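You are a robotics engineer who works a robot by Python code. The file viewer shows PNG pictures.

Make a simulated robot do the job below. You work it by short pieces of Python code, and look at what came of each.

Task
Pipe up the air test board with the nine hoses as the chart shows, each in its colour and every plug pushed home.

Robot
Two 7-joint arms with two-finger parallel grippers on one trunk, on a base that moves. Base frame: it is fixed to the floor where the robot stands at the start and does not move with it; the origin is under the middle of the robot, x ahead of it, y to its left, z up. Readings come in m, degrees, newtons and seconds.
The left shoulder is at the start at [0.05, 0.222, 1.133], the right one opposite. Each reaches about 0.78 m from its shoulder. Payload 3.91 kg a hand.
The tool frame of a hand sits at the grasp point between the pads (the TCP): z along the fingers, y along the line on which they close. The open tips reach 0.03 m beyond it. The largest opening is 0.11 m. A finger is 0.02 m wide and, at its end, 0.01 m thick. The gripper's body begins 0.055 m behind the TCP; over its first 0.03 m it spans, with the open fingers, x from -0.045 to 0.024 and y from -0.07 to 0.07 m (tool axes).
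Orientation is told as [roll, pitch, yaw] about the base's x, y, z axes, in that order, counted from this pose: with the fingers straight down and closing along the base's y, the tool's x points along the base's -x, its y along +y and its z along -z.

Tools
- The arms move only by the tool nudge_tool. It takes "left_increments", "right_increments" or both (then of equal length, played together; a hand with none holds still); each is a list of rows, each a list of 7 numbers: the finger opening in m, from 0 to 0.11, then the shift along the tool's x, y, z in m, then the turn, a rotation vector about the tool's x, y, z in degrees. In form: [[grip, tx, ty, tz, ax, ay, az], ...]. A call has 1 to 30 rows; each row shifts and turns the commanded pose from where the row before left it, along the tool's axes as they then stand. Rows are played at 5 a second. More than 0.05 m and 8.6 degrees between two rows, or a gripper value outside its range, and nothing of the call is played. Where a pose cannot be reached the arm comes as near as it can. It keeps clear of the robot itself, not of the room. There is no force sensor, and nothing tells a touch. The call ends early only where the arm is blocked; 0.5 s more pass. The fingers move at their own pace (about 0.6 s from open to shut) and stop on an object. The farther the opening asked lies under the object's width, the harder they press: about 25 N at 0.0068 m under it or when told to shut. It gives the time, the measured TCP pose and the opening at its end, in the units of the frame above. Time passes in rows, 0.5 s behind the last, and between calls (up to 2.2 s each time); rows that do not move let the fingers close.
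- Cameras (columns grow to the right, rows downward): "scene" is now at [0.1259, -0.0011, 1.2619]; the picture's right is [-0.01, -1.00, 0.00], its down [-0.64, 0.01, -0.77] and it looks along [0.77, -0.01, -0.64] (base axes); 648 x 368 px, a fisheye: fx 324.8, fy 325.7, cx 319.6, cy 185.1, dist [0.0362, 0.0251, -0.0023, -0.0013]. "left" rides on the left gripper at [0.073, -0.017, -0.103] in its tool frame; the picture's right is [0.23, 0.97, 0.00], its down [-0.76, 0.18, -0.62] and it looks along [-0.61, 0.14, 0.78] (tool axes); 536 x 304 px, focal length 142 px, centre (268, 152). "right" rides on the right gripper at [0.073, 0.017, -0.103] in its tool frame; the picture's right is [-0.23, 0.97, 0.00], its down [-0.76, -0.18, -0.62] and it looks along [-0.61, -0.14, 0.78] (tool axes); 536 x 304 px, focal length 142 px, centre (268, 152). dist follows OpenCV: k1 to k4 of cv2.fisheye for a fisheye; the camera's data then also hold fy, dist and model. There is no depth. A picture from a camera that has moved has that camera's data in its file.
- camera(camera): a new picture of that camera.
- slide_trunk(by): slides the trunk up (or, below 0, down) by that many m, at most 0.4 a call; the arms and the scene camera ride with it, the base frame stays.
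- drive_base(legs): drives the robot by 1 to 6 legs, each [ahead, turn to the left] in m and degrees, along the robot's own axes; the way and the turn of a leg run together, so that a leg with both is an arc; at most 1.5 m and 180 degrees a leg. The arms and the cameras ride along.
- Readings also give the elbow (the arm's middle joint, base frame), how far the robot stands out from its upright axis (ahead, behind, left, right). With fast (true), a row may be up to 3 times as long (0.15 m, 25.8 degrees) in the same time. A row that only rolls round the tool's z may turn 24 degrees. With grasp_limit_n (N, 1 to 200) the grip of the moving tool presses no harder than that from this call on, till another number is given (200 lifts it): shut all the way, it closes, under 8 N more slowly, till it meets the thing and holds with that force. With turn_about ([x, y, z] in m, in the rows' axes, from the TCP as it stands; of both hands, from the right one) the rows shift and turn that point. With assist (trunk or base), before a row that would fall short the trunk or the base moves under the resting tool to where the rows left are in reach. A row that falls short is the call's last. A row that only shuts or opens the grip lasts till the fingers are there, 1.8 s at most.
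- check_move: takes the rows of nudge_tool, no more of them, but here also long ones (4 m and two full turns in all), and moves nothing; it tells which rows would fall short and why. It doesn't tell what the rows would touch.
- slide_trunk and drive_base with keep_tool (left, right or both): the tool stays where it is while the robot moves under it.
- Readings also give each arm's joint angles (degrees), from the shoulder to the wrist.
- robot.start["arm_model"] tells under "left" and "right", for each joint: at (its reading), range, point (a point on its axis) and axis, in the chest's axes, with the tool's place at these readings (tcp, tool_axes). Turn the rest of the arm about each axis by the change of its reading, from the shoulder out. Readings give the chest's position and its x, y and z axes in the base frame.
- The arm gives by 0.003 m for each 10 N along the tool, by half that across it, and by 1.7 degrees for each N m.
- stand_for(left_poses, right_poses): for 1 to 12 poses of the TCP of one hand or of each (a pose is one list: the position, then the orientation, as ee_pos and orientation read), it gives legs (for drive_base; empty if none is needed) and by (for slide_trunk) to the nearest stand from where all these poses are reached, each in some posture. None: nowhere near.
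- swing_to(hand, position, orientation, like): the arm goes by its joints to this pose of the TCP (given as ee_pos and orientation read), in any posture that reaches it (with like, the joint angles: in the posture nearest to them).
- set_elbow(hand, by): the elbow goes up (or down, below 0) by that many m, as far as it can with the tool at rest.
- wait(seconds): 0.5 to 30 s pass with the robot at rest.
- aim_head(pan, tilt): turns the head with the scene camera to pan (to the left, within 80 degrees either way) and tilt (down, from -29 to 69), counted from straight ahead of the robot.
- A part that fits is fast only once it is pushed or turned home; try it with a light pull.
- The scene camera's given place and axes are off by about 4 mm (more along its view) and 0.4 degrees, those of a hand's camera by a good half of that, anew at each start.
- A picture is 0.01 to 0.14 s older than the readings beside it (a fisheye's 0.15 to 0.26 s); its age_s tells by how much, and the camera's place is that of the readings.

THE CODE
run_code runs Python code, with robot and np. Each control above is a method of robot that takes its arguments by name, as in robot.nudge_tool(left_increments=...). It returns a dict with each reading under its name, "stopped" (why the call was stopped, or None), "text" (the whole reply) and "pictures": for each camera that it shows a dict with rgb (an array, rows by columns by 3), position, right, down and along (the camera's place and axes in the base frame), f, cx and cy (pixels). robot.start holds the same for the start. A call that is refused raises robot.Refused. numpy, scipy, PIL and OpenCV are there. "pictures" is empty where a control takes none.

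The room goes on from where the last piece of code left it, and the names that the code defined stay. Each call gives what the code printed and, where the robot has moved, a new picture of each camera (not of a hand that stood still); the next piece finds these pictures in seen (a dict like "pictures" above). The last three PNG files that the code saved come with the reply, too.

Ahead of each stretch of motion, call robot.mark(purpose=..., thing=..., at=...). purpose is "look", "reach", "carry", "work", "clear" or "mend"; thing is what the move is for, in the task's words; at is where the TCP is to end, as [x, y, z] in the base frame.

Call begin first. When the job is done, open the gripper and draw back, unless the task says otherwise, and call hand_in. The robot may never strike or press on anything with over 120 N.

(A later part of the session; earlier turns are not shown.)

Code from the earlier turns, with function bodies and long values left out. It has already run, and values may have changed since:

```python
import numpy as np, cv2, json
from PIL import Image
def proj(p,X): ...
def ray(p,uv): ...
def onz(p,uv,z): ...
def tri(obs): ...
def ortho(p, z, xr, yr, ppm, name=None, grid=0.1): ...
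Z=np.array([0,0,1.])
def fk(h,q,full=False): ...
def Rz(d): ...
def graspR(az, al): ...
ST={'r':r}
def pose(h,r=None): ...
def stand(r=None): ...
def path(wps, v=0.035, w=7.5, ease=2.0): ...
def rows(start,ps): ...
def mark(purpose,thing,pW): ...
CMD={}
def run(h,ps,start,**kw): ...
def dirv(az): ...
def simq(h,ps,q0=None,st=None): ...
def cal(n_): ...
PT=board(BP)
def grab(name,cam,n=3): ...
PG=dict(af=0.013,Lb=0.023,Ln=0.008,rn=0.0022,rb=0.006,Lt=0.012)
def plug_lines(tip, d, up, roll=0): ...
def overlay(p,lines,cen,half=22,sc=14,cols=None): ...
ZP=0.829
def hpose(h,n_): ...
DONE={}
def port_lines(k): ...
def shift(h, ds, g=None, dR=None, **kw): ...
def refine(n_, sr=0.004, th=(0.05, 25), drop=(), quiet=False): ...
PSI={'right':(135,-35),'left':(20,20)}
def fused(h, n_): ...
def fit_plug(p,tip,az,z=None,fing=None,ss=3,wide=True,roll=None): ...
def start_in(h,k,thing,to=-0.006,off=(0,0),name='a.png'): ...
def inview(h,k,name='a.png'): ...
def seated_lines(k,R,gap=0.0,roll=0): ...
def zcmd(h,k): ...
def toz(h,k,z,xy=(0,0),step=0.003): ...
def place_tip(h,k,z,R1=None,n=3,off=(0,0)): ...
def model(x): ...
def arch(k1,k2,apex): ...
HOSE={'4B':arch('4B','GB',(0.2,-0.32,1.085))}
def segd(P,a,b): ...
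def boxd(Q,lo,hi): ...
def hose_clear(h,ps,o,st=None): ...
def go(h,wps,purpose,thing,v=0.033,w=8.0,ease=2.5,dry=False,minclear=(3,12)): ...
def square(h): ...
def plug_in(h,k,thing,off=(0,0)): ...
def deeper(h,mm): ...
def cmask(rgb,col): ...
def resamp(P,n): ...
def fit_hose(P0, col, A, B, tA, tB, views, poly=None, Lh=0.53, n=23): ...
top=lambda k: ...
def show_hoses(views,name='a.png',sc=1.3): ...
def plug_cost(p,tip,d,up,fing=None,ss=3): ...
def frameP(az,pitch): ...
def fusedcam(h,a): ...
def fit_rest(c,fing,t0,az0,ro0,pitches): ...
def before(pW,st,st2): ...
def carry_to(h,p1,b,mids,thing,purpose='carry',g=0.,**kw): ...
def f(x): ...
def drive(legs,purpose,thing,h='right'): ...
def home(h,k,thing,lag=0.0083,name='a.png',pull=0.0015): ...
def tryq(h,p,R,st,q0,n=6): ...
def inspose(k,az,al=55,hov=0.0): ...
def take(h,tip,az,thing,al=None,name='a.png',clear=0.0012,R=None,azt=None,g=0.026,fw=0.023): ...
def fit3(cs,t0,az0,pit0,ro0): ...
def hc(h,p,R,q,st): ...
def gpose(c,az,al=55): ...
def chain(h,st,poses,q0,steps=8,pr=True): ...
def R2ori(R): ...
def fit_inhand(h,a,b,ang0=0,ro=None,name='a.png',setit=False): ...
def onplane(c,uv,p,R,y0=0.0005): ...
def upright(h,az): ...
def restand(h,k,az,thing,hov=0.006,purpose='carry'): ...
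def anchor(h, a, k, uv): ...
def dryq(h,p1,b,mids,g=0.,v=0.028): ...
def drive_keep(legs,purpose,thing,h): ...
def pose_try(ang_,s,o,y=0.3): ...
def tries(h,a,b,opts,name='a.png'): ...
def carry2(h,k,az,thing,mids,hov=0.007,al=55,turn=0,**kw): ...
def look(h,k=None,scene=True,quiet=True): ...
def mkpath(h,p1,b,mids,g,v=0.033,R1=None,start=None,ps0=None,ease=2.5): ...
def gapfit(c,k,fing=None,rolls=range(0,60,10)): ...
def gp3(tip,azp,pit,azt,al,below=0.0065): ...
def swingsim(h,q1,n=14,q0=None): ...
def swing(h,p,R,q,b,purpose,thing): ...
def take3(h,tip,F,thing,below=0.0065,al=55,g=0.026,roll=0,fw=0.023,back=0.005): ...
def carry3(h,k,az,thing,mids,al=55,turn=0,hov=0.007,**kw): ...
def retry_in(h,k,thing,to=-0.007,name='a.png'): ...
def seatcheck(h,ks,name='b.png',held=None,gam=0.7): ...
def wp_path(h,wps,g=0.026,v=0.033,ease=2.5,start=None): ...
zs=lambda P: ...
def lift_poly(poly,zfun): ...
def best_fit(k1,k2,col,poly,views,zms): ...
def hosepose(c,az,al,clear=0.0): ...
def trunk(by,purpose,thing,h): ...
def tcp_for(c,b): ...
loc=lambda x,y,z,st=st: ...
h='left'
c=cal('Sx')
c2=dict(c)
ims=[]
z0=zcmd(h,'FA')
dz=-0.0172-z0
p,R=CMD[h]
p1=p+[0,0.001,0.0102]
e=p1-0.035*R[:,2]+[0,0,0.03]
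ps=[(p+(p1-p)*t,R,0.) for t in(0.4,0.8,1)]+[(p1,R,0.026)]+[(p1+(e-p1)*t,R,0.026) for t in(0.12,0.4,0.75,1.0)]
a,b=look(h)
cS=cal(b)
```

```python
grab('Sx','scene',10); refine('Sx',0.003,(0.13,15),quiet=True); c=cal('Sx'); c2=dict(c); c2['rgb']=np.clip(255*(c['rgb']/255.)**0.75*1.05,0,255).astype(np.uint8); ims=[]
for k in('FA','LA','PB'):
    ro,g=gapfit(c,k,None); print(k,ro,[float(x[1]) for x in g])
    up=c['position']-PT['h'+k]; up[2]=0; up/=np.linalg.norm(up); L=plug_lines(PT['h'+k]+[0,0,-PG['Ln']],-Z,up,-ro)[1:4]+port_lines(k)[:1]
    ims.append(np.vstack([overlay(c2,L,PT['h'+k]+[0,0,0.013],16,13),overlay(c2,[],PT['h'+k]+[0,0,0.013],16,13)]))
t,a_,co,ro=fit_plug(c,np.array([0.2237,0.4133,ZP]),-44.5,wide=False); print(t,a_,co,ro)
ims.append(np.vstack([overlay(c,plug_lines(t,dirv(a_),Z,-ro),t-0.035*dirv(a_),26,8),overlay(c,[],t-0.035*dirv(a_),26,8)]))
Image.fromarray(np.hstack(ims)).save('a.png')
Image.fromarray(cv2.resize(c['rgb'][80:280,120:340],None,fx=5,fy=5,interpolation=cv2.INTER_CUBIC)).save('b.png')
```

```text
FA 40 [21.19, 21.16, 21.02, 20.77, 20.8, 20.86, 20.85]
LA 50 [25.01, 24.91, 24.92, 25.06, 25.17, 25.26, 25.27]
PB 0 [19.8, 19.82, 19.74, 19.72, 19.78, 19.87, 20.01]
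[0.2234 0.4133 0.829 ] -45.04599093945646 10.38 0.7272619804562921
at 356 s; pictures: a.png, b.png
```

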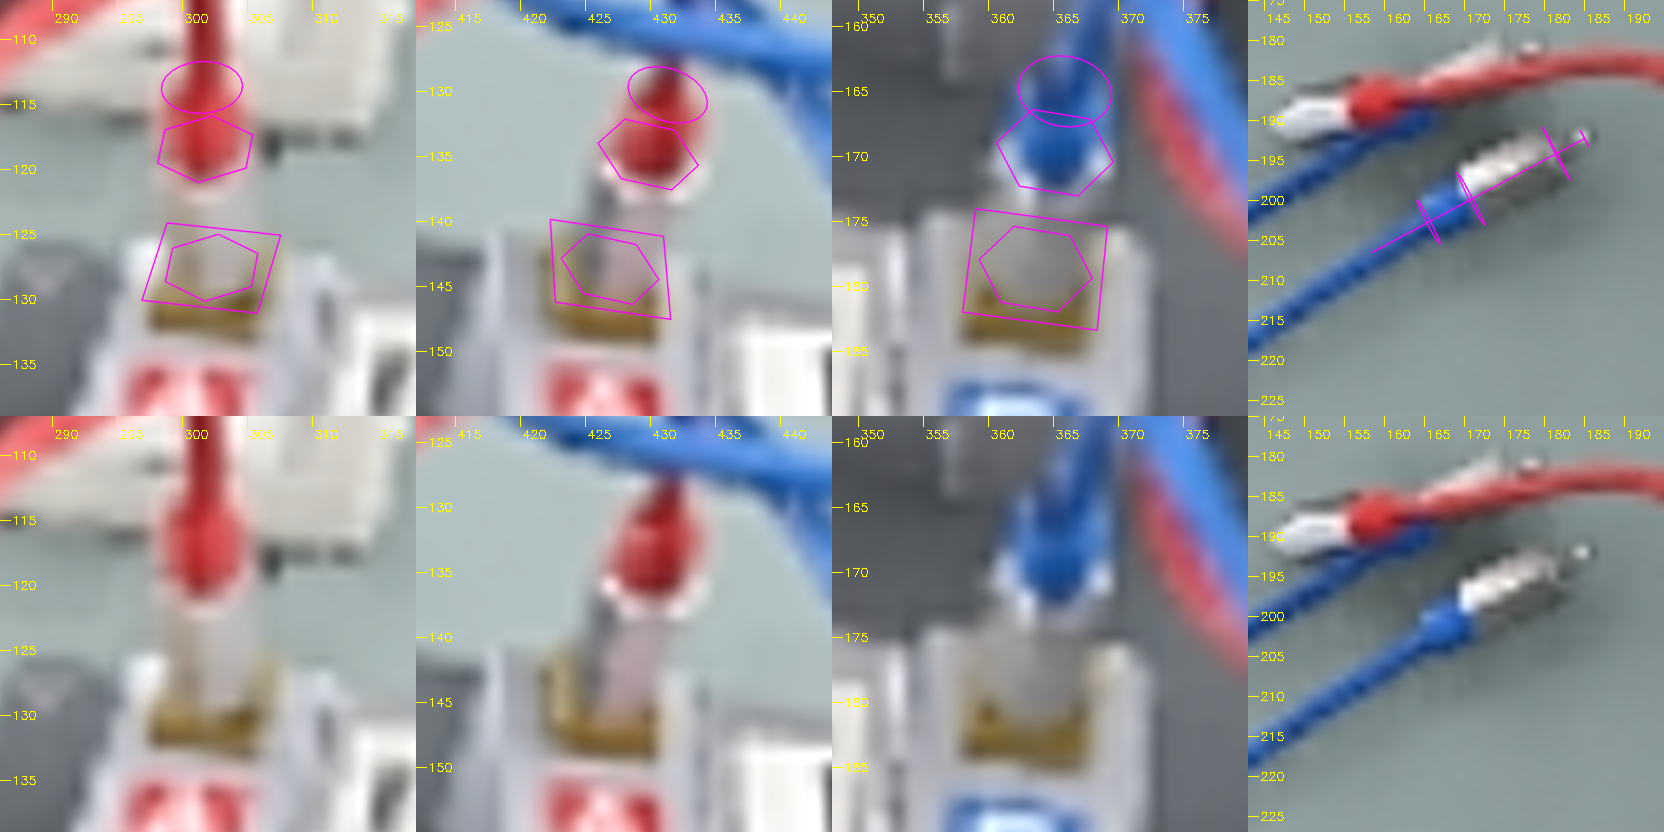

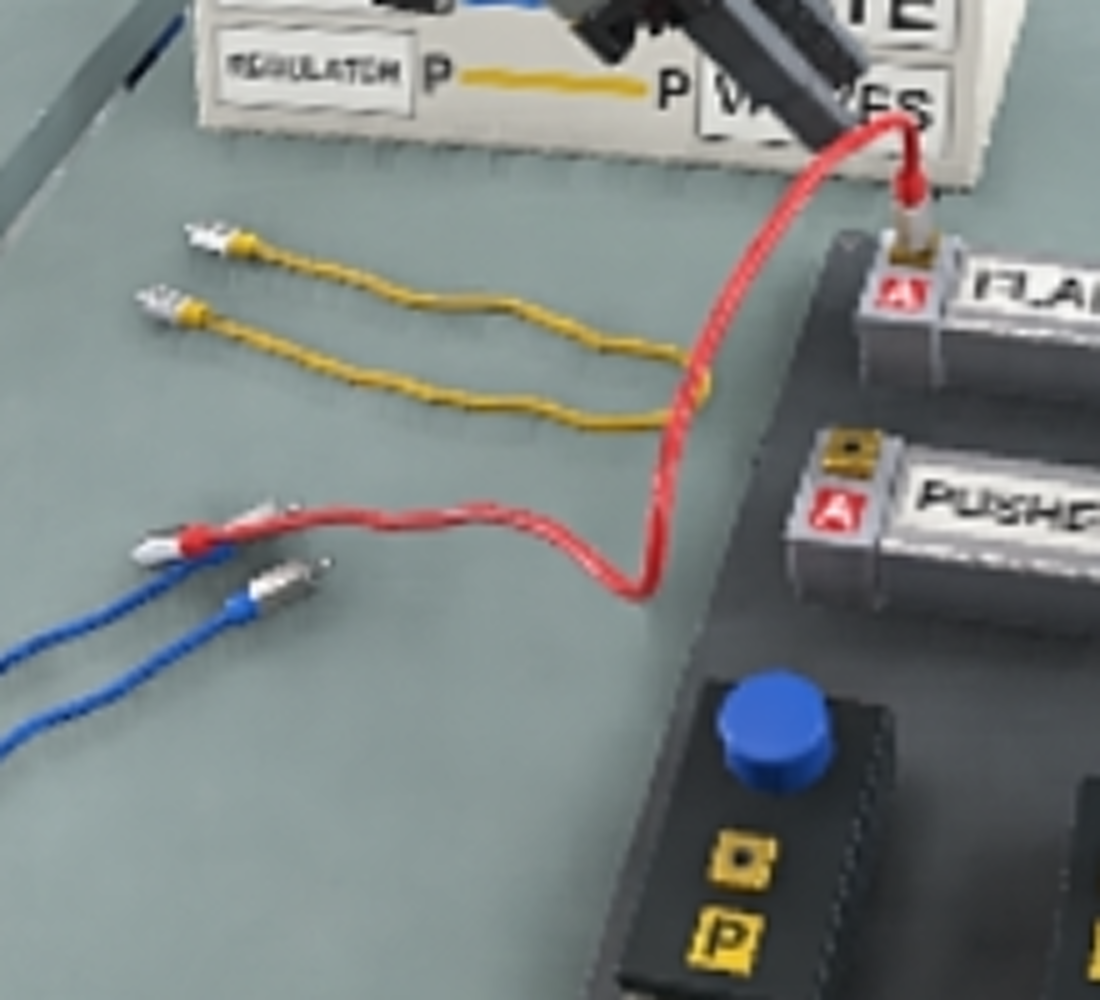

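```python
cS=cal('Sx'); cL=cal('L112')
def big(v,box,sc,hs=None):
    o=cv2.resize(v['rgb'][box[1]:box[3],box[0]:box[2]],None,fx=sc,fy=sc,interpolation=cv2.INTER_CUBIC)
    for k,P in HOSE.items():
        if hs is not None and k not in hs: continue
        for i,uv in enumerate(proj(v,P)):
            if abs(uv).max()<2000:
                q=tuple(int(round((x-b+.5)*sc-.5)) for x,b in zip(uv,box[:2])); cv2.circle(o,q,2,(0,255,0),-1)
                if i%5==0: cv2.putText(o,str(i),(q[0]+4,q[1]),0,0.4,(255,255,0),1)
    for u in range((box[0]//20+1)*20,box[2],20): cv2.putText(o,str(u),(int((u-box[0]+.5)*sc)-10,10),0,0.35,(255,255,0),1); cv2.line(o,(int((u-box[0]+.5)*sc),12),(int((u-box[0]+.5)*sc),20),(255,255,0),1)
    for u in range((box[1]//20+1)*20,box[3],20): cv2.putText(o,str(u),(10,int((u-box[1]+.5)*sc)+4),0,0.35,(255,255,0),1); cv2.line(o,(0,int((u-box[1]+.5)*sc)),(8,int((u-box[1]+.5)*sc)),(255,255,0),1)
    return o
Image.fromarray(big(cS,(330,90,540,310),4.5)).save('a.png'); Image.fromarray(big(cL,(0,0,300,210),4.5)).save('b.png')
for k in('3B','2A','2B'): print(k,HOSE[k][::3].round(3).tolist())
```

```text
3B [[0.141, -0.088, 0.916], [0.146, -0.084, 0.956], [0.149, -0.057, 0.984], [0.151, -0.017, 0.992], [0.145, 0.023, 0.988], [0.133, 0.061, 0.993], [0.109, 0.085, 1.011], [0.084, 0.063, 1.019], [0.112, 0.038, 1.01], [0.15, 0.034, 0.997], [0.187, 0.043, 0.982], [0.224, 0.057, 0.972], [0.256, 0.068, 0.952], [0.273, 0.075, 0.916]]
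2A [[0.099, -0.032, 0.916], [0.091, -0.042, 0.954], [0.082, -0.045, 0.993], [0.087, -0.026, 1.026], [0.118, -0.006, 1.039], [0.157, -0.003, 1.032], [0.192, 0.01, 1.017], [0.223, 0.029, 1.0], [0.259, 0.043, 0.988], [0.297, 0.037, 0.985], [0.324, 0.008, 0.993], [0.349, -0.02, 0.984], [0.37, -0.036, 0.954], [0.382, -0.043, 0.916]]
2B [[0.141, -0.032, 0.916], [0.156, -0.037, 0.953], [0.185, -0.042, 0.979], [0.224, -0.049, 0.987], [0.264, -0.047, 0.988], [0.303, -0.036, 0.987], [0.329, -0.01, 0.988], [0.301, -0.003, 1.0], [0.292, -0.04, 1.002], [0.306, -0.078, 0.997], [0.327, -0.112, 0.991], [0.349, -0.143, 0.978], [0.371, -0.165, 0.953], [0.382, -0.175, 0.916]]
at 356 s; pictures: a.png, b.png
```

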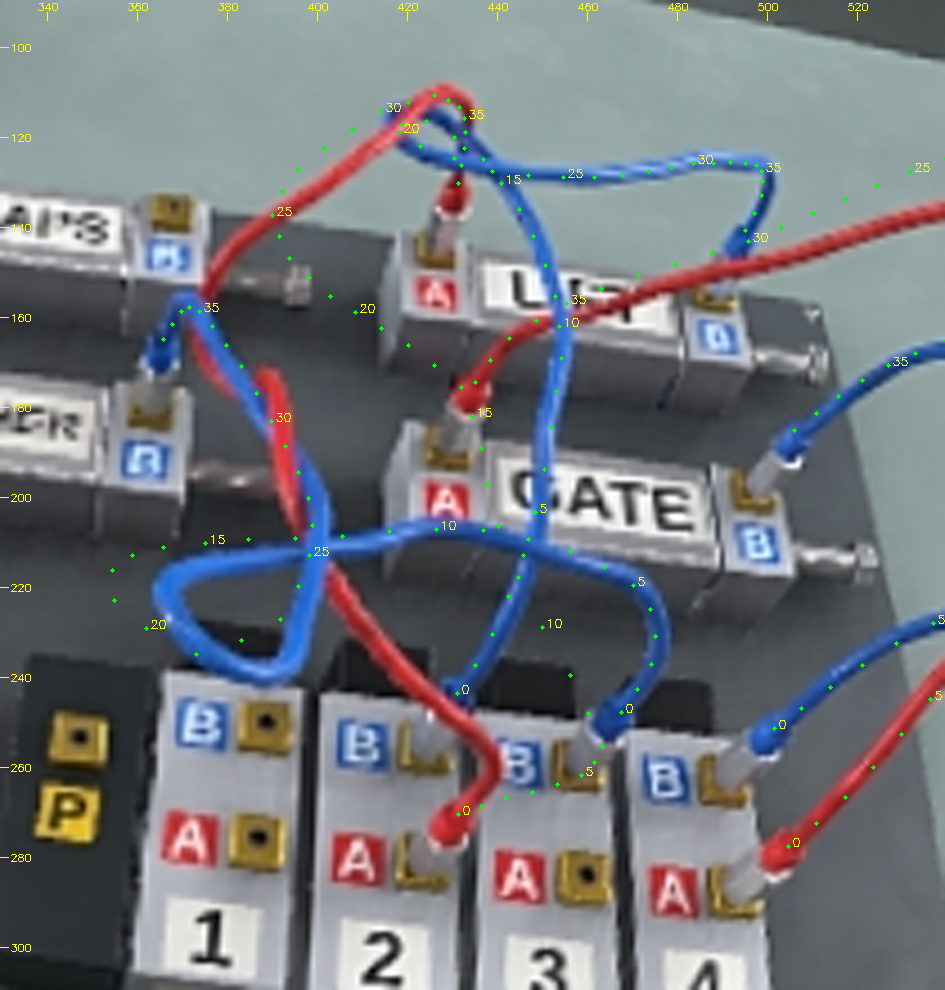

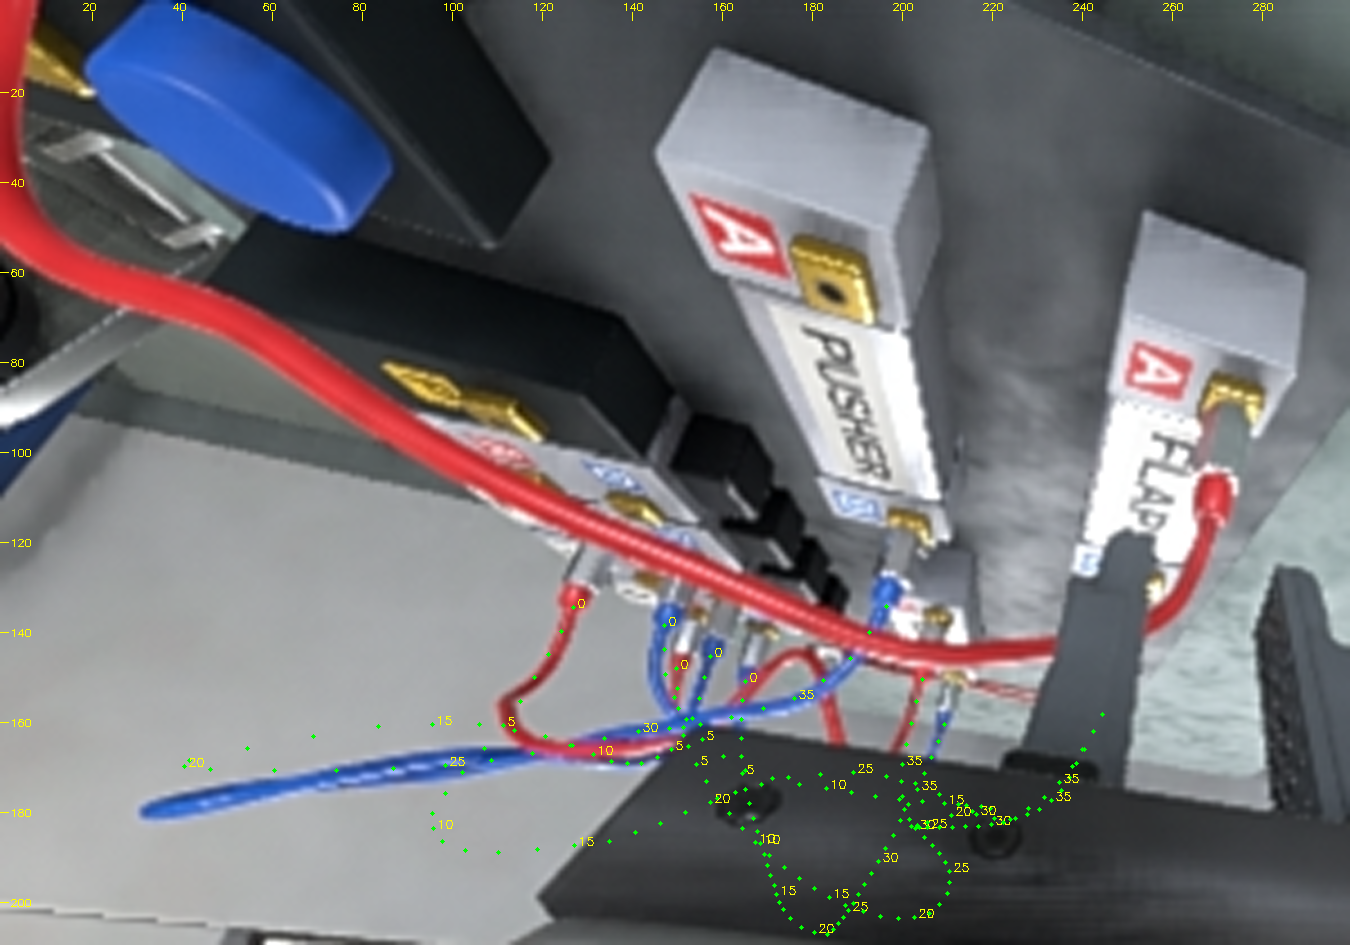

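```python
views=[cS,cL,cal('L105'),cal('R_Y')]
print(tri([(cS,(390,240)),(cL,(32,180))]))
poly3=np.array([(465,251),(474,240),(475,225),(468,216),(448,211),(428,207),(402,211),(380,213),(366,220),(368,230),(378,238),(390,239),(396,228),(400,210),(398,197),(385,176),(372,157),(367,159),(365,168)],float)
P0=HOSE['3B'].copy(); HOSE['3B']=fit_hose(P0,'b',top('3B'),top('PB'),Z,Z,views,(cS,poly3))
poly2=np.array([(429,274),(436,266),(439,259),(433,250),(420,238),(405,220),(396,205),(392,188),(389,173),(385,174),(380,177),(374,163),(376,152),(382,143),(400,132),(418,118),(427,110),(433,115),(432,125),(430,133)],float)
HOSE['2A']=best_fit('2A','LA','r',poly2,views,(0.97,0.99,1.01))
print(HOSE['3B'][::2].round(3).tolist())
Image.fromarray(np.hstack([big(cS,(330,90,540,310),4,('3B','2A')),big(cL,(0,0,240,220),4,('3B','2A'))])).save('a.png')
Image.fromarray(np.hstack([big(views[2],(340,140,536,304),4,('3B','2A')),big(views[3],(370,30,536,194),4,('3B','2A'))])).save('b.png')
```

```text
(array([0.0678, 0.0497, 1.0368]), [[-2.4, 2.5], [3.0, 1.4]])
2A [np.float64(11.81), np.float64(12.79), np.float64(13.39)] [[0.099, -0.032, 0.916], [0.098, -0.028, 0.956], [0.098, -0.006, 0.988], [0.109, 0.024, 1.012], [0.14, 0.045, 1.025], [0.175, 0.058, 1.016], [0.203, 0.065, 0.989], [0.237, 0.065, 0.968], [0.268, 0.049, 0.98], [0.288, 0.02, 0.999], [0.319, -0.005, 1.003], [0.349, -0.023, 0.985], [0.371, -0.036, 0.954], [0.382, -0.043, 0.916]]
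[[0.141, -0.088, 0.916], [0.148, -0.087, 0.942], [0.157, -0.074, 0.962], [0.161, -0.049, 0.971], [0.159, -0.023, 0.977], [0.152, 0.002, 0.983], [0.142, 0.024, 0.993], [0.127, 0.042, 1.006], [0.112, 0.061, 1.018], [0.092, 0.072, 1.031], [0.076, 0.057, 1.032], [0.091, 0.041, 1.019], [0.115, 0.035, 1.009], [0.14, 0.032, 0.999], [0.164, 0.035, 0.988], [0.188, 0.044, 0.981], [0.212, 0.054, 0.975], [0.236, 0.063, 0.967], [0.258, 0.069, 0.952], [0.27, 0.073, 0.929]]
at 356 s; pictures: a.png, b.png
```

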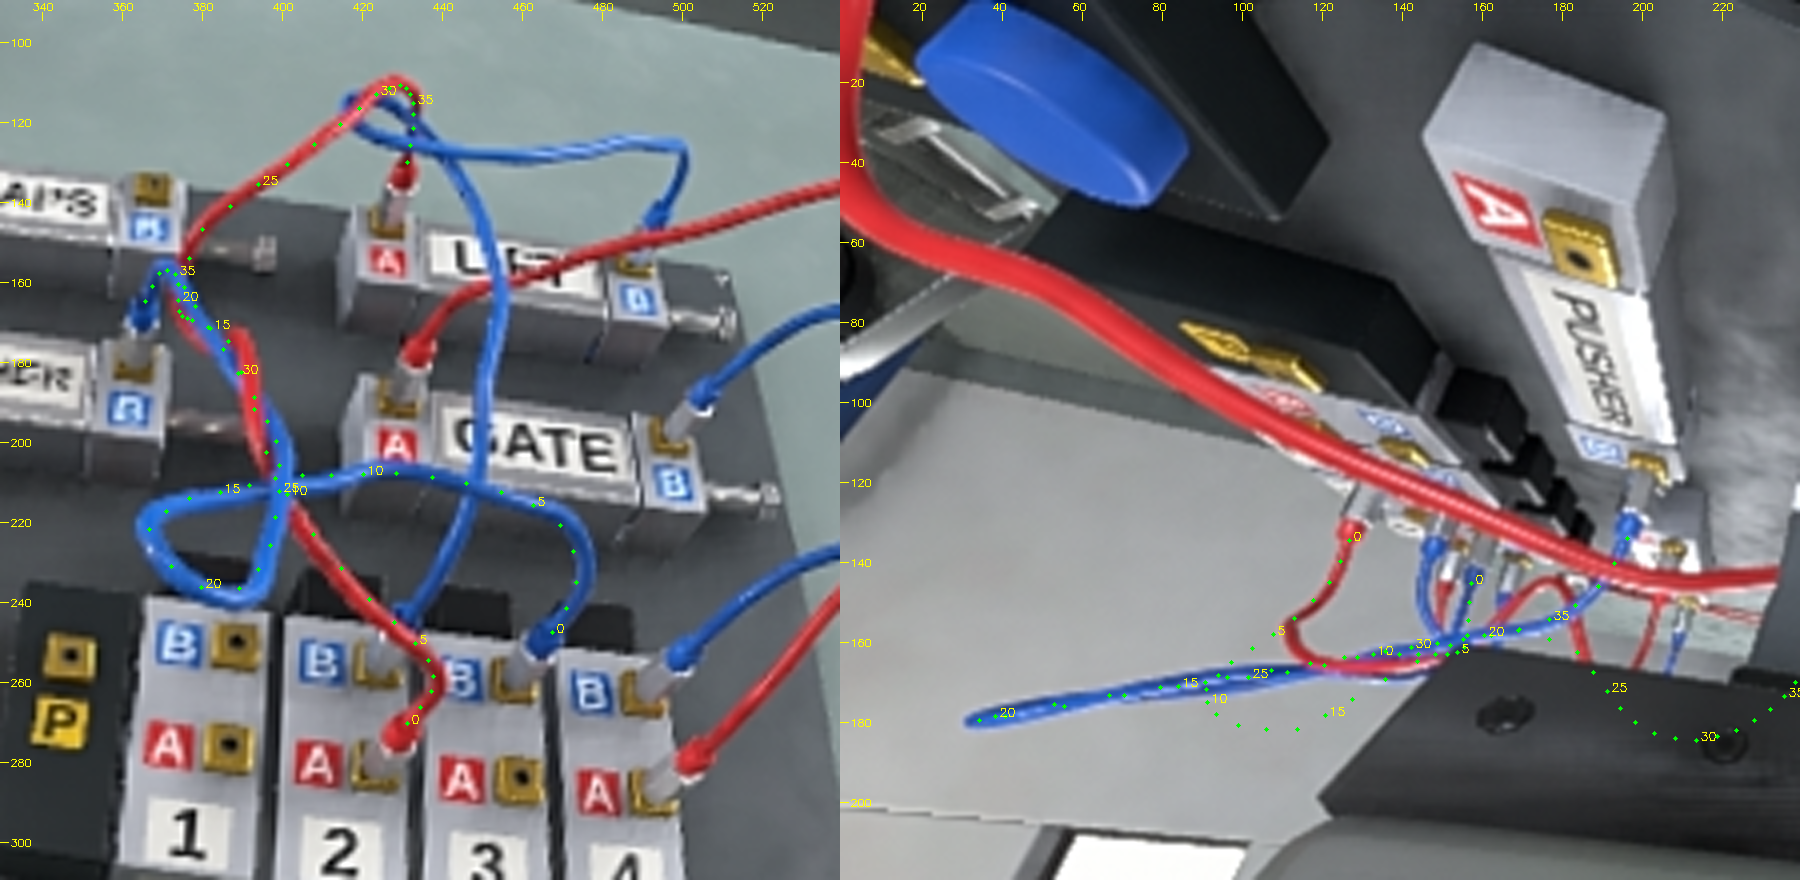

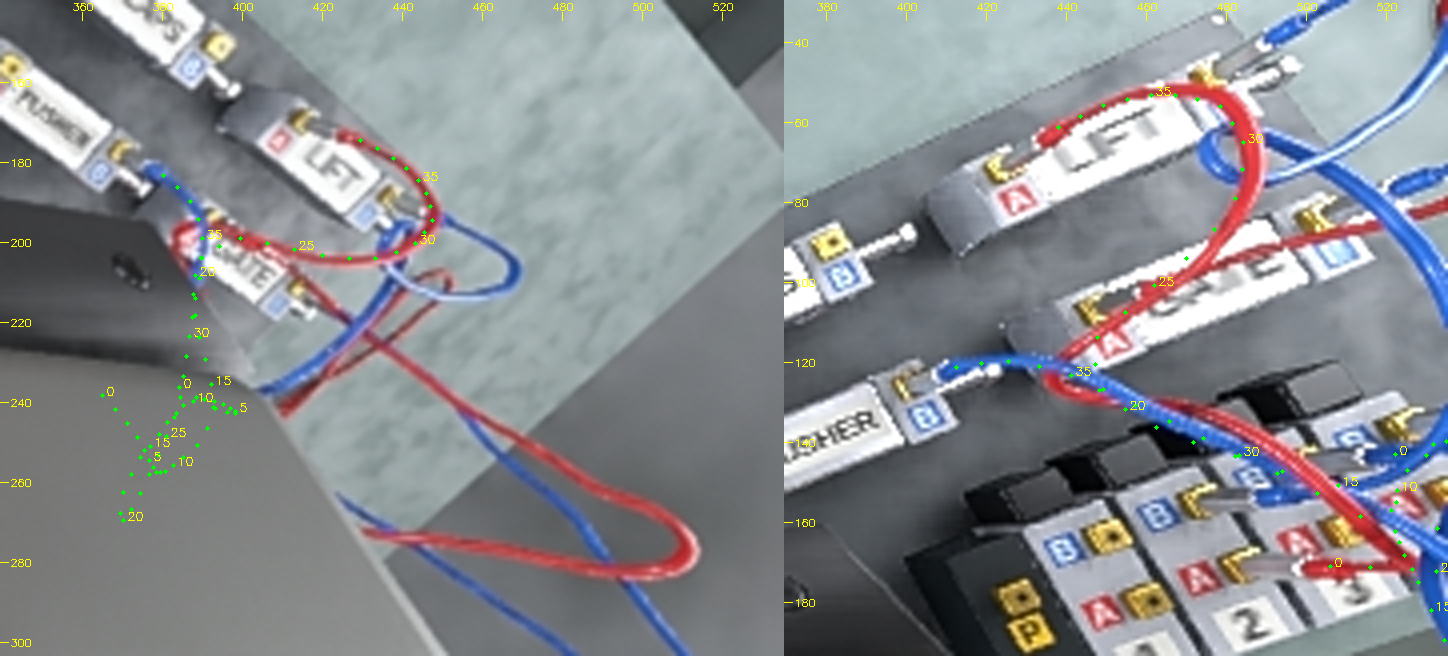

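```python
P0=np.array([(0.099,-0.032,0.916),(0.1,-0.03,0.95),(0.108,-0.012,0.978),(0.128,0.018,0.987),(0.155,0.042,0.993),(0.185,0.04,0.99),(0.215,0.045,0.96),(0.25,0.06,0.93),(0.275,0.05,0.955),(0.29,0.02,0.99),(0.319,-0.005,1.003),(0.349,-0.023,0.985),(0.371,-0.036,0.954),(0.382,-0.043,0.916)])
HOSE['2A']=resamp(P0,40)[0]
n=np.cross(ray(cL,(32,180)),ray(cL,(110,167.5))); n/=np.linalg.norm(n); print('normal',n)
def onpl(uv): d=ray(cS,uv); o=cS['position']; return o+d*((cL['position']-o)@n)/(d@n)
eye=np.array([onpl(uv) for uv in [(400,211),(385,213),(372,215.5),(366,221),(368,228),(375,235),(383,238.5),(391,238.5),(395,233),(397,222),(400,211)]]); print(eye.round(4))
st=stand(); qr=np.array(ST['r']['right_joint angles']); c=eye[7]
for b in [(-70,-35),(-80,-30),(-70,-25),(-60,-35),(-90,-20)]:
    print(b); chain('right',st,[('now',pose('right'),PSI['right']),('pre',(tcp_for(c+[0,0,0.03],b),graspR(*b)),b),('grip',(tcp_for(c+[0,0,-0.008],b),graspR(*b)),b),('hold',(tcp_for((0.19,-0.085,1.07),b),graspR(*b)),b)],qr)
```

```text
normal [ 0.3612 -0.2788  0.8899]
[[0.1305 0.0321 1.0026]
 [0.1173 0.0513 1.014 ]
 [0.1055 0.0665 1.0236]
 [0.0932 0.0728 1.0306]
 [0.0831 0.0702 1.0338]
 [0.0758 0.0626 1.0344]
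 [0.0741 0.054  1.0324]
 [0.0777 0.0452 1.0282]
 [0.0882 0.0403 1.0224]
 [0.1079 0.0371 1.0134]
 [0.1305 0.0321 1.0026]]
(-70, -35)
   now [2, 120, 0, 115, 82, -106, -55] e 0.0 hand 129 arm 183 elb [-0.15 -0.4   1.36]
   pre [-46, 144, 47, 128, 148, -38, -64] e 0.2 hand 27 arm 192 elb [ 0.02 -0.32  1.37]
   grip [-54, 144, 47, 128, 139, -34, -61] e 0.2 hand 0 arm 162 elb [ 0.04 -0.32  1.34]
   hold [-44, 138, 32, 101, 160, -62, -95] e 0.1 hand 50 arm 135 elb [ 0.   -0.34  1.36]
(-80, -30)
   now [2, 120, 0, 115, 82, -106, -55] e 0.0 hand 129 arm 183 elb [-0.15 -0.4   1.36]
   pre [-44, 144, 50, 133, 135, -35, -39] e 0.2 hand 29 arm 204 elb [ 0.02 -0.31  1.38]
   grip [-52, 144, 50, 133, 122, -32, -33] e 0.2 hand 0 arm 172 elb [ 0.04 -0.32  1.35]
   hold [-38, 139, 29, 108, 156, -54, -83] e 0.0 hand 63 arm 149 elb [-0.01 -0.34  1.38]
(-70, -25)
   now [2, 120, 0, 115, 82, -106, -55] e 0.0 hand 129 arm 183 elb [-0.15 -0.4   1.36]
   pre [-53, 144, 62, 128, 128, -49, -40] e 0.0 hand 29 arm 204 elb [ 0.04 -0.31  1.35]
   grip [-61, 144, 61, 129, 118, -46, -36] e 0.2 hand 0 arm 171 elb [ 0.06 -0.31  1.32]
   hold [-41, 142, 33, 104, 152, -60, -86] e 0.1 hand 77 arm 161 elb [ 0.   -0.33  1.38]
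(-60, -35)
   now [2, 120, 0, 115, 82, -106, -55] e 0.0 hand 129 arm 183 elb [-0.15 -0.4   1.36]
   pre [-53, 144, 54, 123, 147, -47, -70] e 0.2 hand 27 arm 192 elb [ 0.04 -0.31  1.35]
   grip [-60, 144, 54, 123, 139, -43, -69] e 0.2 hand 0 arm 161 elb [ 0.06 -0.32  1.32]
   hold [-48, 142, 35, 96, 160, -69, -103] e 0.1 hand 46 arm 135 elb [ 0.02 -0.33  1.36]
(-90, -20)
   now [2, 120, 0, 115, 82, -106, -55] e 0.0 hand 129 arm 183 elb [-0.15 -0.4   1.36]
   pre [-54, 144, 68, 134, 113, -51, -4] e 0.0 hand 29 arm 204 elb [ 0.04 -0.31  1.35]
   grip [-63, 144, 68, 135, 102, -51, 1] e 0.1 hand 0 arm 170 elb [ 0.06 -0.31  1.31]
   hold [-38, 136, 38, 113, 137, -55, -54] e 0.1 hand 91 arm 178 elb [-0.02 -0.35  1.37]
at 356 s; pictures: none, as the robot has not moved
```

```python
h='right'; b=(-80,-27); Rg=graspR(*b); cE=np.array([0.0745,0.055,1.033]); pg=cE-Rg@[0,0,0.02]; pre=pg-0.03*Rg[:,2]+[0,0,0.012]; print(pg,pre)
ps=mkpath(h,pre,b,[((0.10,-0.22,1.16),0.5),((0.078,-0.02,1.125),0.92)],0.024)
print(robot.check_move(right_increments=rows(CMD[h],ps))['text'])
o=simq(h,ps); print([ (fk(h,q,True)[2][5]@Rz(st[2]).T+[st[0],st[1],st[3]]).round(2).tolist() for q,e in o[::3]])
```

```text
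[0.0761 0.0461 1.0508] [0.0784 0.0326 1.0896]
right rows 18 clear [178 208] [[1, 120, 1, 115, 83, -106, -55], [-4, 135, 12, 121, 118, -88, -52], [-11, 141, 27, 127, 142, -68, -51], [-38, 144, 52, 132, 138, -43, -37], [-49, 144, 60, 132, 127, -42, -28]] 0.0002
to hoses: hand [125, 103, 81, 76, 96, 116, 136, 83, 38] arm [185, 201, 220, 237, 251, 263, 265, 256, 214]
every row is in reach
[[0.12, -0.32, 1.31], [0.12, -0.27, 1.33], [0.12, -0.22, 1.35], [0.11, -0.17, 1.34], [0.1, -0.12, 1.32], [0.09, -0.07, 1.28]]
at 356 s; pictures: scene
```

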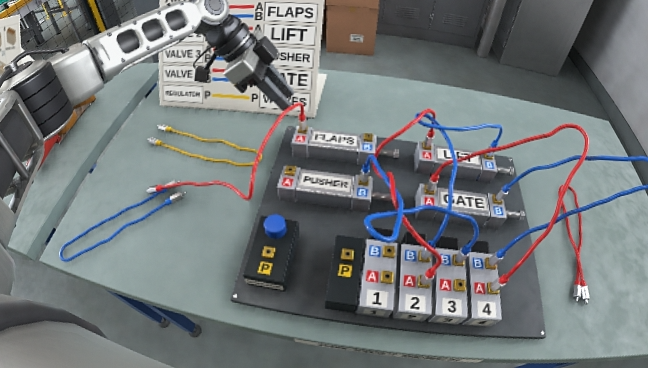

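```python
mark('reach','blue hose loop over valve 1',pg); run(h,ps,CMD[h]); PSI[h]=b
a,b2=look(h); cR=cal(a); cS2=cal(b2); p,R,dd=fused(h,a); print(dd)
F=[np.array([pg+Rg@[x,s*0.012,z] for x,z in((-0.01,0.0),(-0.01,0.03),(0.01,0.03),(0.01,0.0))]) for s in(1,-1)]
Image.fromarray(np.hstack([overlay(cR,[eye]+F,cE,60,5,[(0,255,0),(255,0,255),(255,0,255)]),overlay(cS2,[eye]+F,cE,60,5,[(0,255,0),(255,0,255),(255,0,255)])])).save('a.png')
```

```text
>> right joints allow a turn about the tool's z of: [200.0, -150.0]
rows 18 err mm [3.1 0.9 1.4] deg [ 0.33 -0.12 -0.34]
right p [0.0816 0.0335 1.091 ] z [-0.074  0.453 -0.889] x [ 0.15  -0.876 -0.459] w 0.0251 q [-47.2, 144.6, 57.9, 131.6, 128.6, -40.9, -29.6] elb [ 0.026 -0.311  1.37 ] t 360.7
[[-0.  -0.   0.2]
 [ 0.1 -1.  -2. ]]
at 361 s; pictures: scene, right, a.png
```

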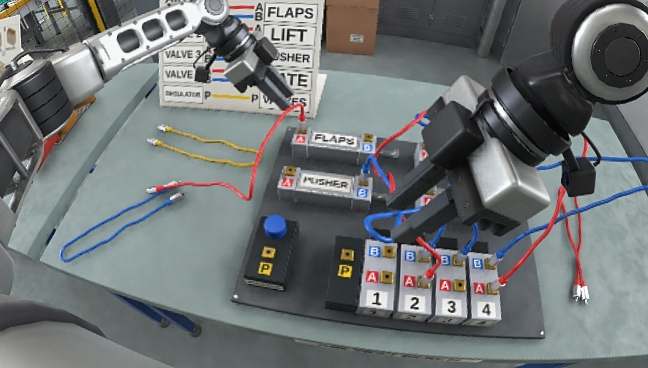

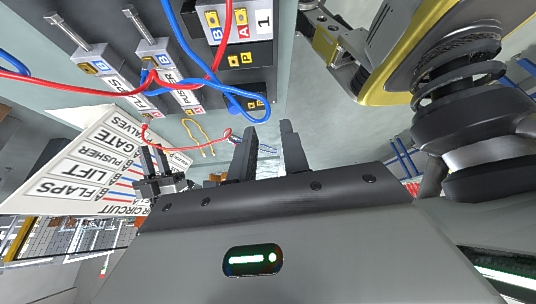

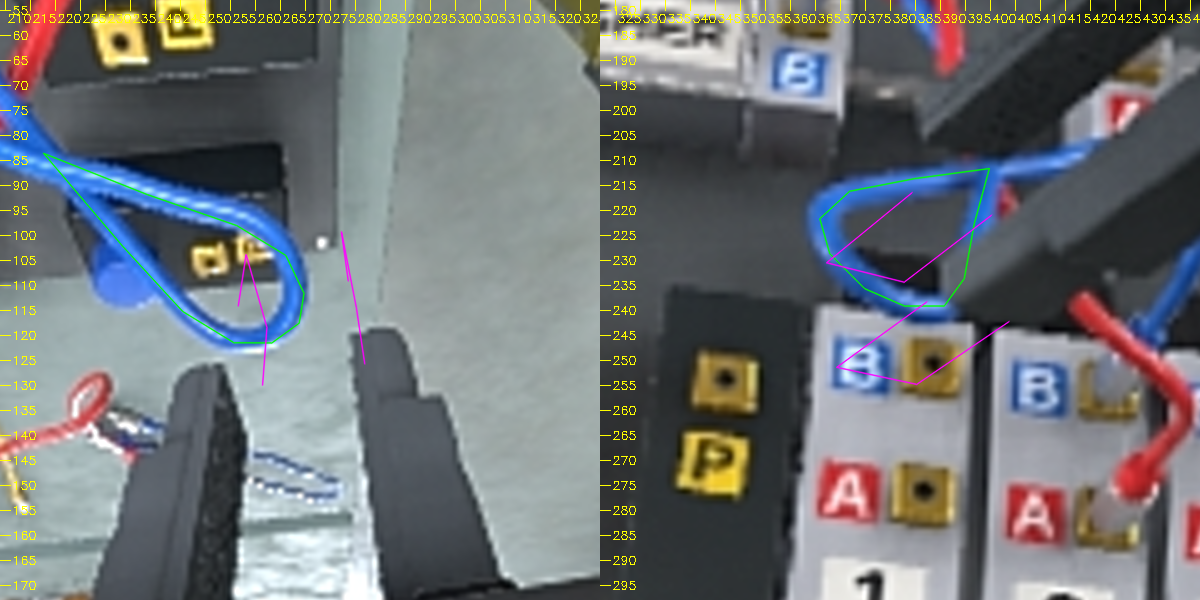

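```python
CMD[h]=(p,R); pg2=pg+[0.0005,0,-0.002]
ps=path([(p,R,0.024),(pg2,Rg,0.024)],v=0.014,ease=1.5); ps+=[(pg2,Rg,0.0)]
tx=robot.check_move(right_increments=rows(CMD[h],ps))['text']; print(tx)
if 'every row' in tx:
    mark('reach','blue hose loop over valve 1',pg2); run(h,ps,CMD[h])
    a,b2=look(h); cR=cal(a); cS2=cal(b2)
    Image.fromarray(np.hstack([overlay(cR,[],cE,60,5),overlay(cS2,[],cE,60,5)])).save('a.png')
    # the left blue/red hose from the extra view
    Image.fromarray(big(cR,(120,90,300,190),7,())).save('b.png')
```

```text
every row is in reach
>> right joints allow a turn about the tool's z of: [190.0, -150.0]
rows 6 err mm [-0.3 -1.8  0.1] deg [-0.44  0.19  0.09]
right p [0.0763 0.0442 1.0489] z [-0.083  0.44  -0.894] x [ 0.154 -0.881 -0.448] w 0.0052 q [-58.3, 146.7, 61.0, 132.2, 113.4, -39.9, -19.1] elb [ 0.058 -0.303  1.332] t 362.6
at 363 s; pictures: scene, right, a.png, b.png
```

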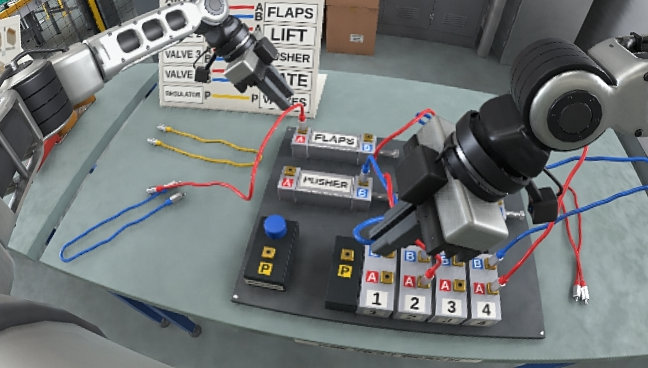

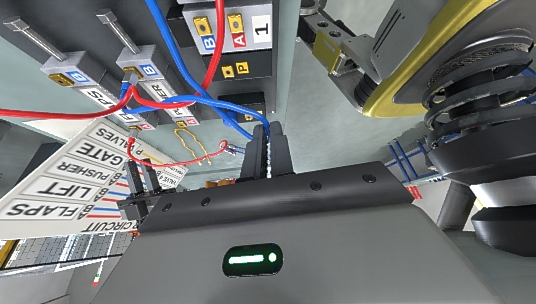

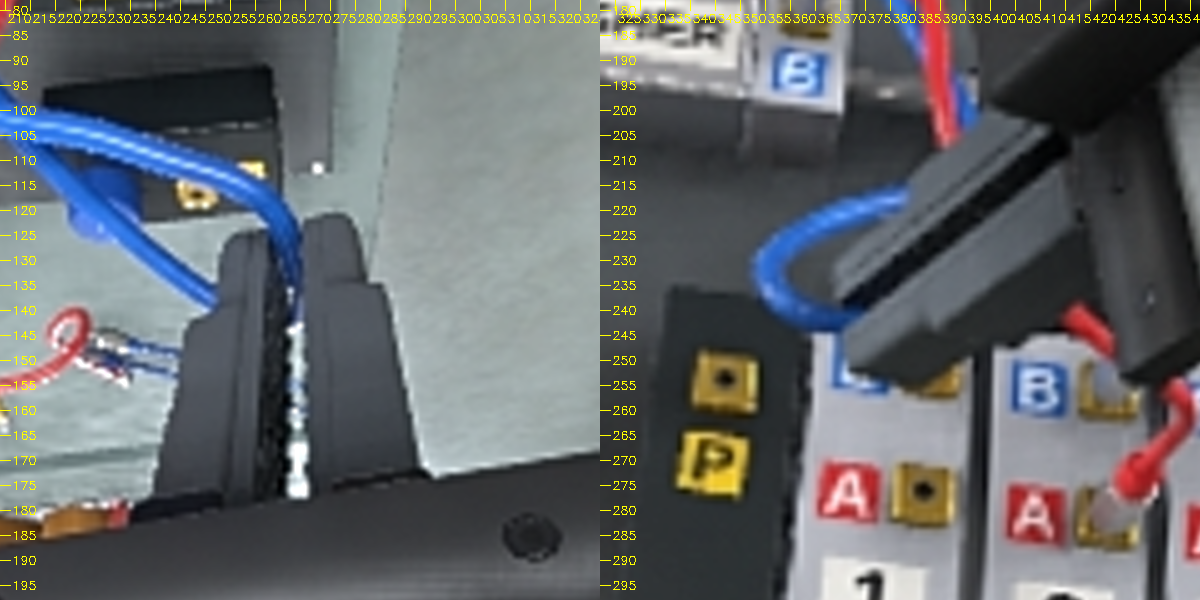

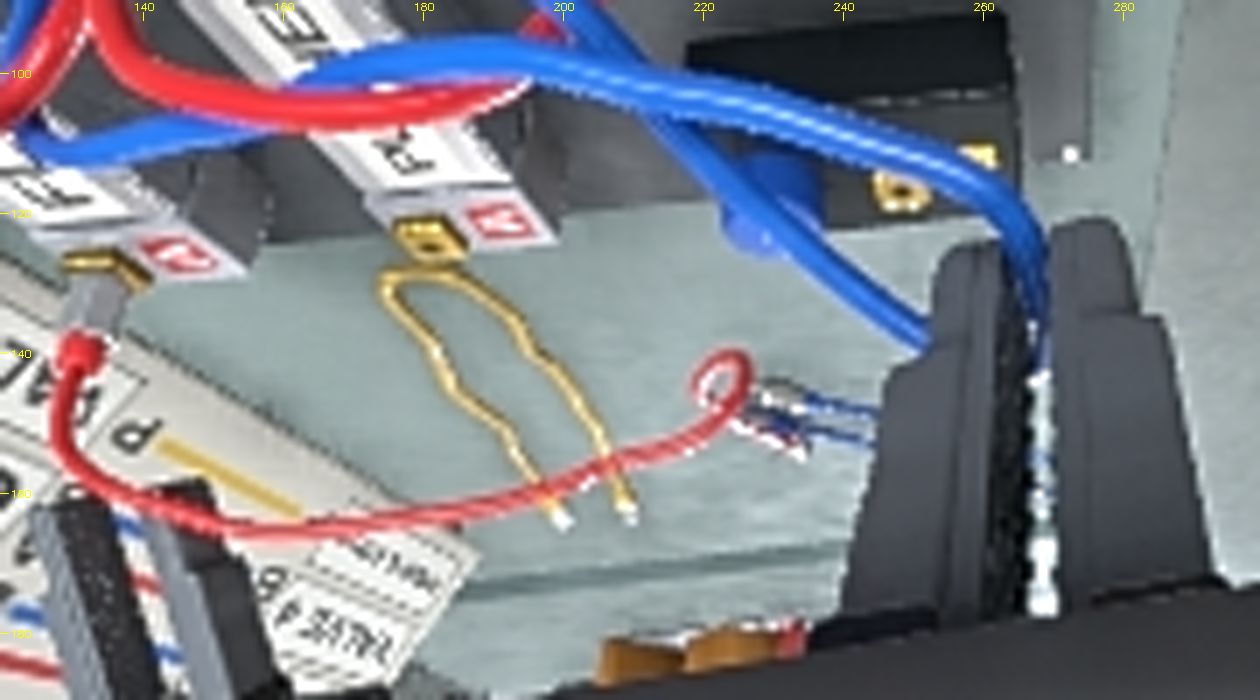

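```python
tH=lambda c,b: np.array(c)-graspR(*b)@[0,0,0.02]
b=(-85,-25)
ps=wp_path(h,[(tH((0.125,0.02,1.075),(-81,-27)),(-81,-27)),(tH((0.175,-0.035,1.08),(-83,-26)),(-83,-26)),(tH((0.215,-0.085,1.062),b),b)],g=0.0,v=0.022,ease=2.5)
tx=robot.check_move(right_increments=rows(CMD[h],ps))['text']; print(tx)
if 'every row' in tx:
    mark('carry','blue hose loop, held aside from valve 1',ps[-1][0]); run(h,ps,CMD[h]); PSI[h]=b
    a,b2=look(h); cR=cal(a); cS=cal(b2); a3,_=look('left',scene=False); cL=cal(a3); print(a,b2,a3)
    Image.fromarray(np.hstack([big(cS,(310,90,520,310),4,()),big(cL,(0,0,240,220),4,())])).save('a.png')
```

```text
right rows 13 clear [140 193] [[-63, 144, 67, 132, 110, -45, -17], [-51, 141, 58, 123, 130, -48, -38], [-43, 140, 44, 113, 143, -52, -58], [-41, 144, 32, 105, 152, -51, -72], [-41, 144, 32, 105, 152, -51, -72]] 0.0012
to hoses: hand [0, 21, 52, 76, 80, 73, 67] arm [169, 197, 214, 201, 185, 162, 151]
every row is in reach
>> right joints allow a turn about the tool's z of: [250.0, -120.0]
rows 13 err mm [ 1.3 -0.   0.4] deg [-0.22  0.25  0.28]
right p [ 0.2171 -0.0934  1.0805] z [-0.043  0.417 -0.908] x [ 0.081 -0.904 -0.419] w 0.0052 q [-57.3, 131.6, 56.2, 104.9, 130.0, -62.4, -56.9] elb [ 0.014 -0.362  1.309] t 365.7
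R115 S115 L116
at 366 s; pictures: scene, right, a.png
```

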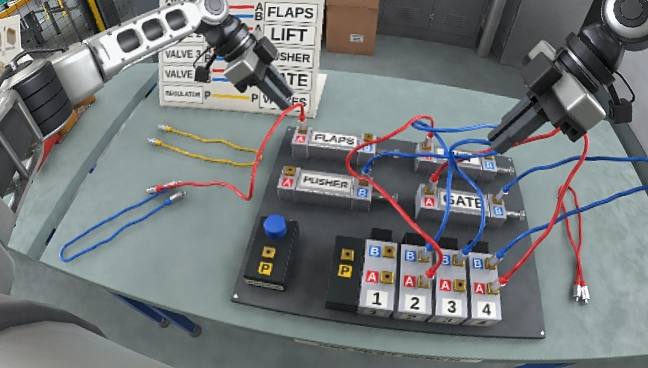

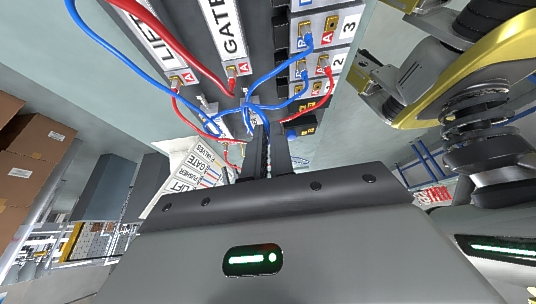

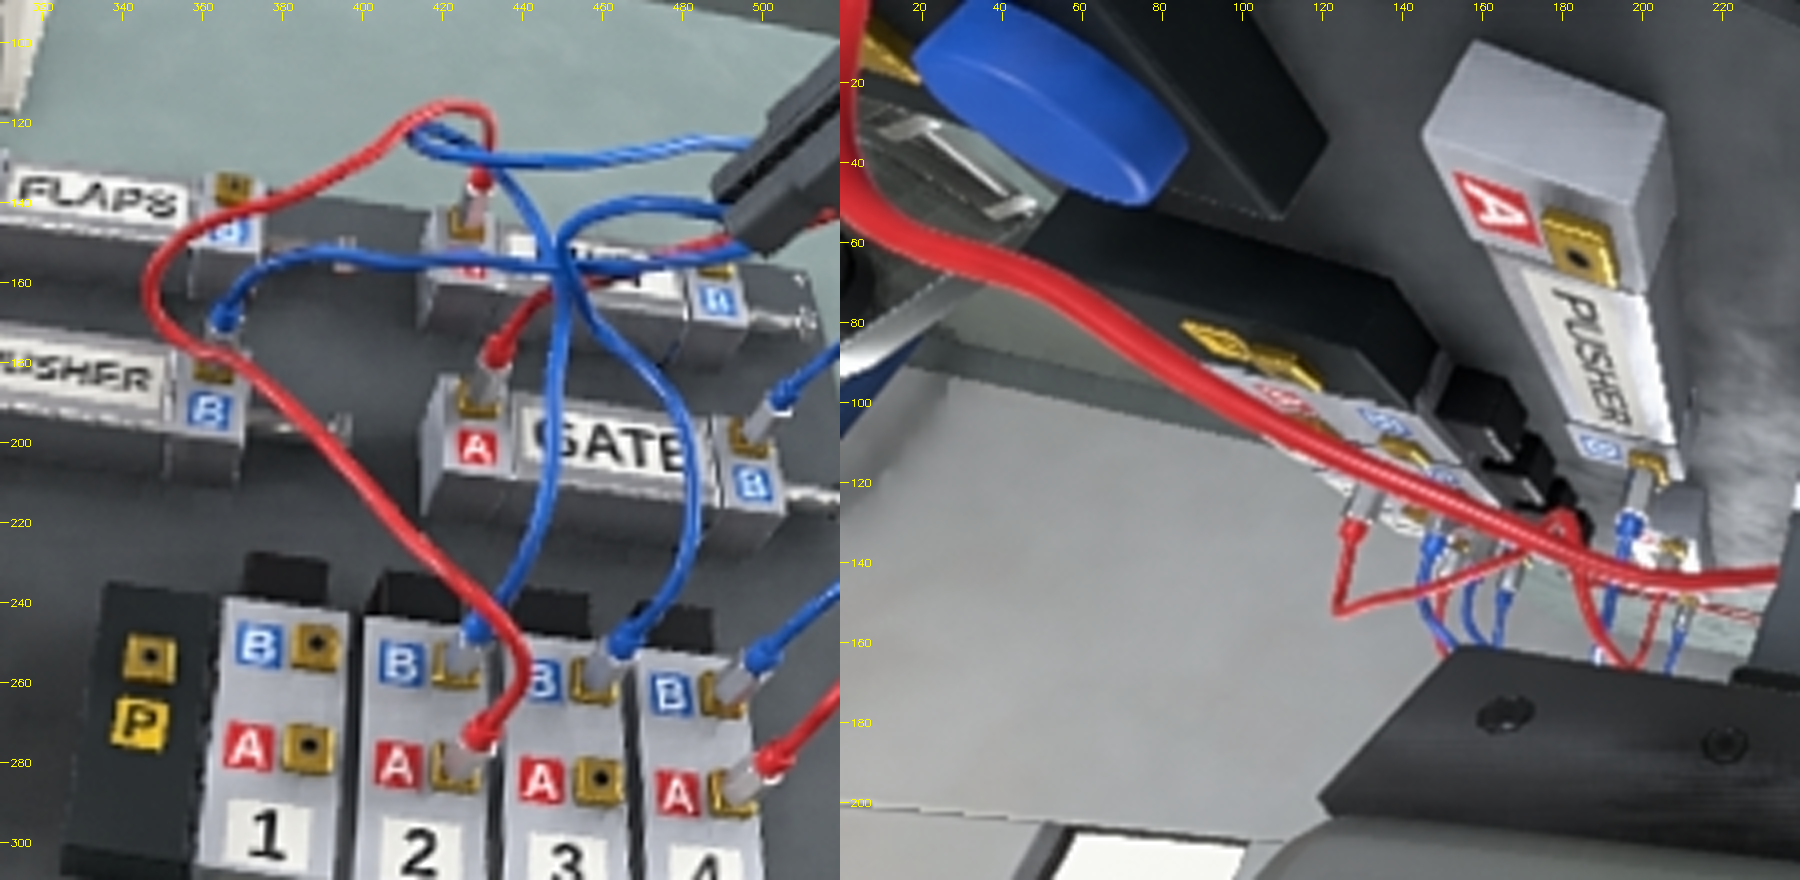

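```python
views=[cS,cL,cR]
poly2=np.array([(429,274),(437,264),(440,255),(433,243),(410,219),(385,195),(366,180),(352,173),(347,163),(352,151),(365,143),(385,137),(402,127),(414,117),(424,115),(431,120),(430,134)],float)
HOSE['2A']=best_fit('2A','LA','r',poly2,views,(0.95,0.97,0.99))
poly3=np.array([(465,251),(477,240),(482,222),(481,200),(470,181),(456,165),(450,153),(455,145),(470,140),(490,142),(500,147),(492,153),(460,156),(420,155),(390,152),(375,155),(365,168)],float)
P0=np.array([top('3B'),(0.15,-0.09,0.96),(0.19,-0.08,1.0),(0.23,-0.045,1.03),(0.235,-0.065,1.055),(0.215,-0.085,1.062),(0.21,-0.06,1.04),(0.23,-0.01,1.0),(0.255,0.045,0.965),(0.27,0.07,0.94),top('PB')])
HOSE['3B']=fit_hose(P0,'b',top('3B'),top('PB'),Z,Z,views,(cS,poly3))
polyF=np.array([(301.5,116),(302,107),(299,103.5),(288,109),(274,125),(262,148),(254,172),(251,192),(248,199),(240,196),(228,186),(215,182),(200,183.5),(185,183),(172,185),(161,187.5)],float)
cR2=cal('R114')
Bt=onz(cS,(161,187.5),0.843); print(Bt)
P0=lift_poly(polyF,lambda t:np.interp(t,[0,0.07,0.2,0.5,0.7,1],[0.916,0.95,0.96,0.9,0.85,0.843])); P0[0]=top('FA')
RF=fit_hose(P0,'r',top('FA'),Bt,Z,dirv(-70),[cS,cL,cR2,cal('R113')],(cS,polyF)); print(RF[::2].round(3).tolist())
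HOSE['FA']=RF
Image.fromarray(np.hstack([big(cS,(130,80,520,310),2.6),big(cL,(0,0,290,230),2.6)])).save('a.png'); Image.fromarray(big(cR2,(120,90,300,190),7,('FA',))).save('b.png')
```

```text
2A [np.float64(4.25), np.float64(4.3), np.float64(5.76)] [[0.099, -0.032, 0.916], [0.109, -0.027, 0.953], [0.135, -0.002, 0.962], [0.166, 0.022, 0.954], [0.197, 0.047, 0.946], [0.224, 0.075, 0.937], [0.253, 0.1, 0.925], [0.288, 0.099, 0.931], [0.293, 0.07, 0.956], [0.292, 0.039, 0.981], [0.315, 0.01, 0.992], [0.344, -0.014, 0.978], [0.368, -0.032, 0.952], [0.382, -0.043, 0.916]]
[0.2168 0.4619 0.843 ]
[[0.383, 0.206, 0.916], [0.377, 0.205, 0.942], [0.358, 0.208, 0.96], [0.334, 0.212, 0.97], [0.309, 0.219, 0.975], [0.284, 0.227, 0.972], [0.259, 0.234, 0.967], [0.233, 0.238, 0.959], [0.208, 0.24, 0.952], [0.184, 0.239, 0.943], [0.176, 0.247, 0.921], [0.186, 0.263, 0.903], [0.201, 0.282, 0.89], [0.215, 0.303, 0.882], [0.223, 0.327, 0.876], [0.227, 0.352, 0.868], [0.23, 0.376, 0.857], [0.235, 0.4, 0.846], [0.233, 0.426, 0.841], [0.223, 0.45, 0.842]]
at 366 s; pictures: a.png, b.png
```

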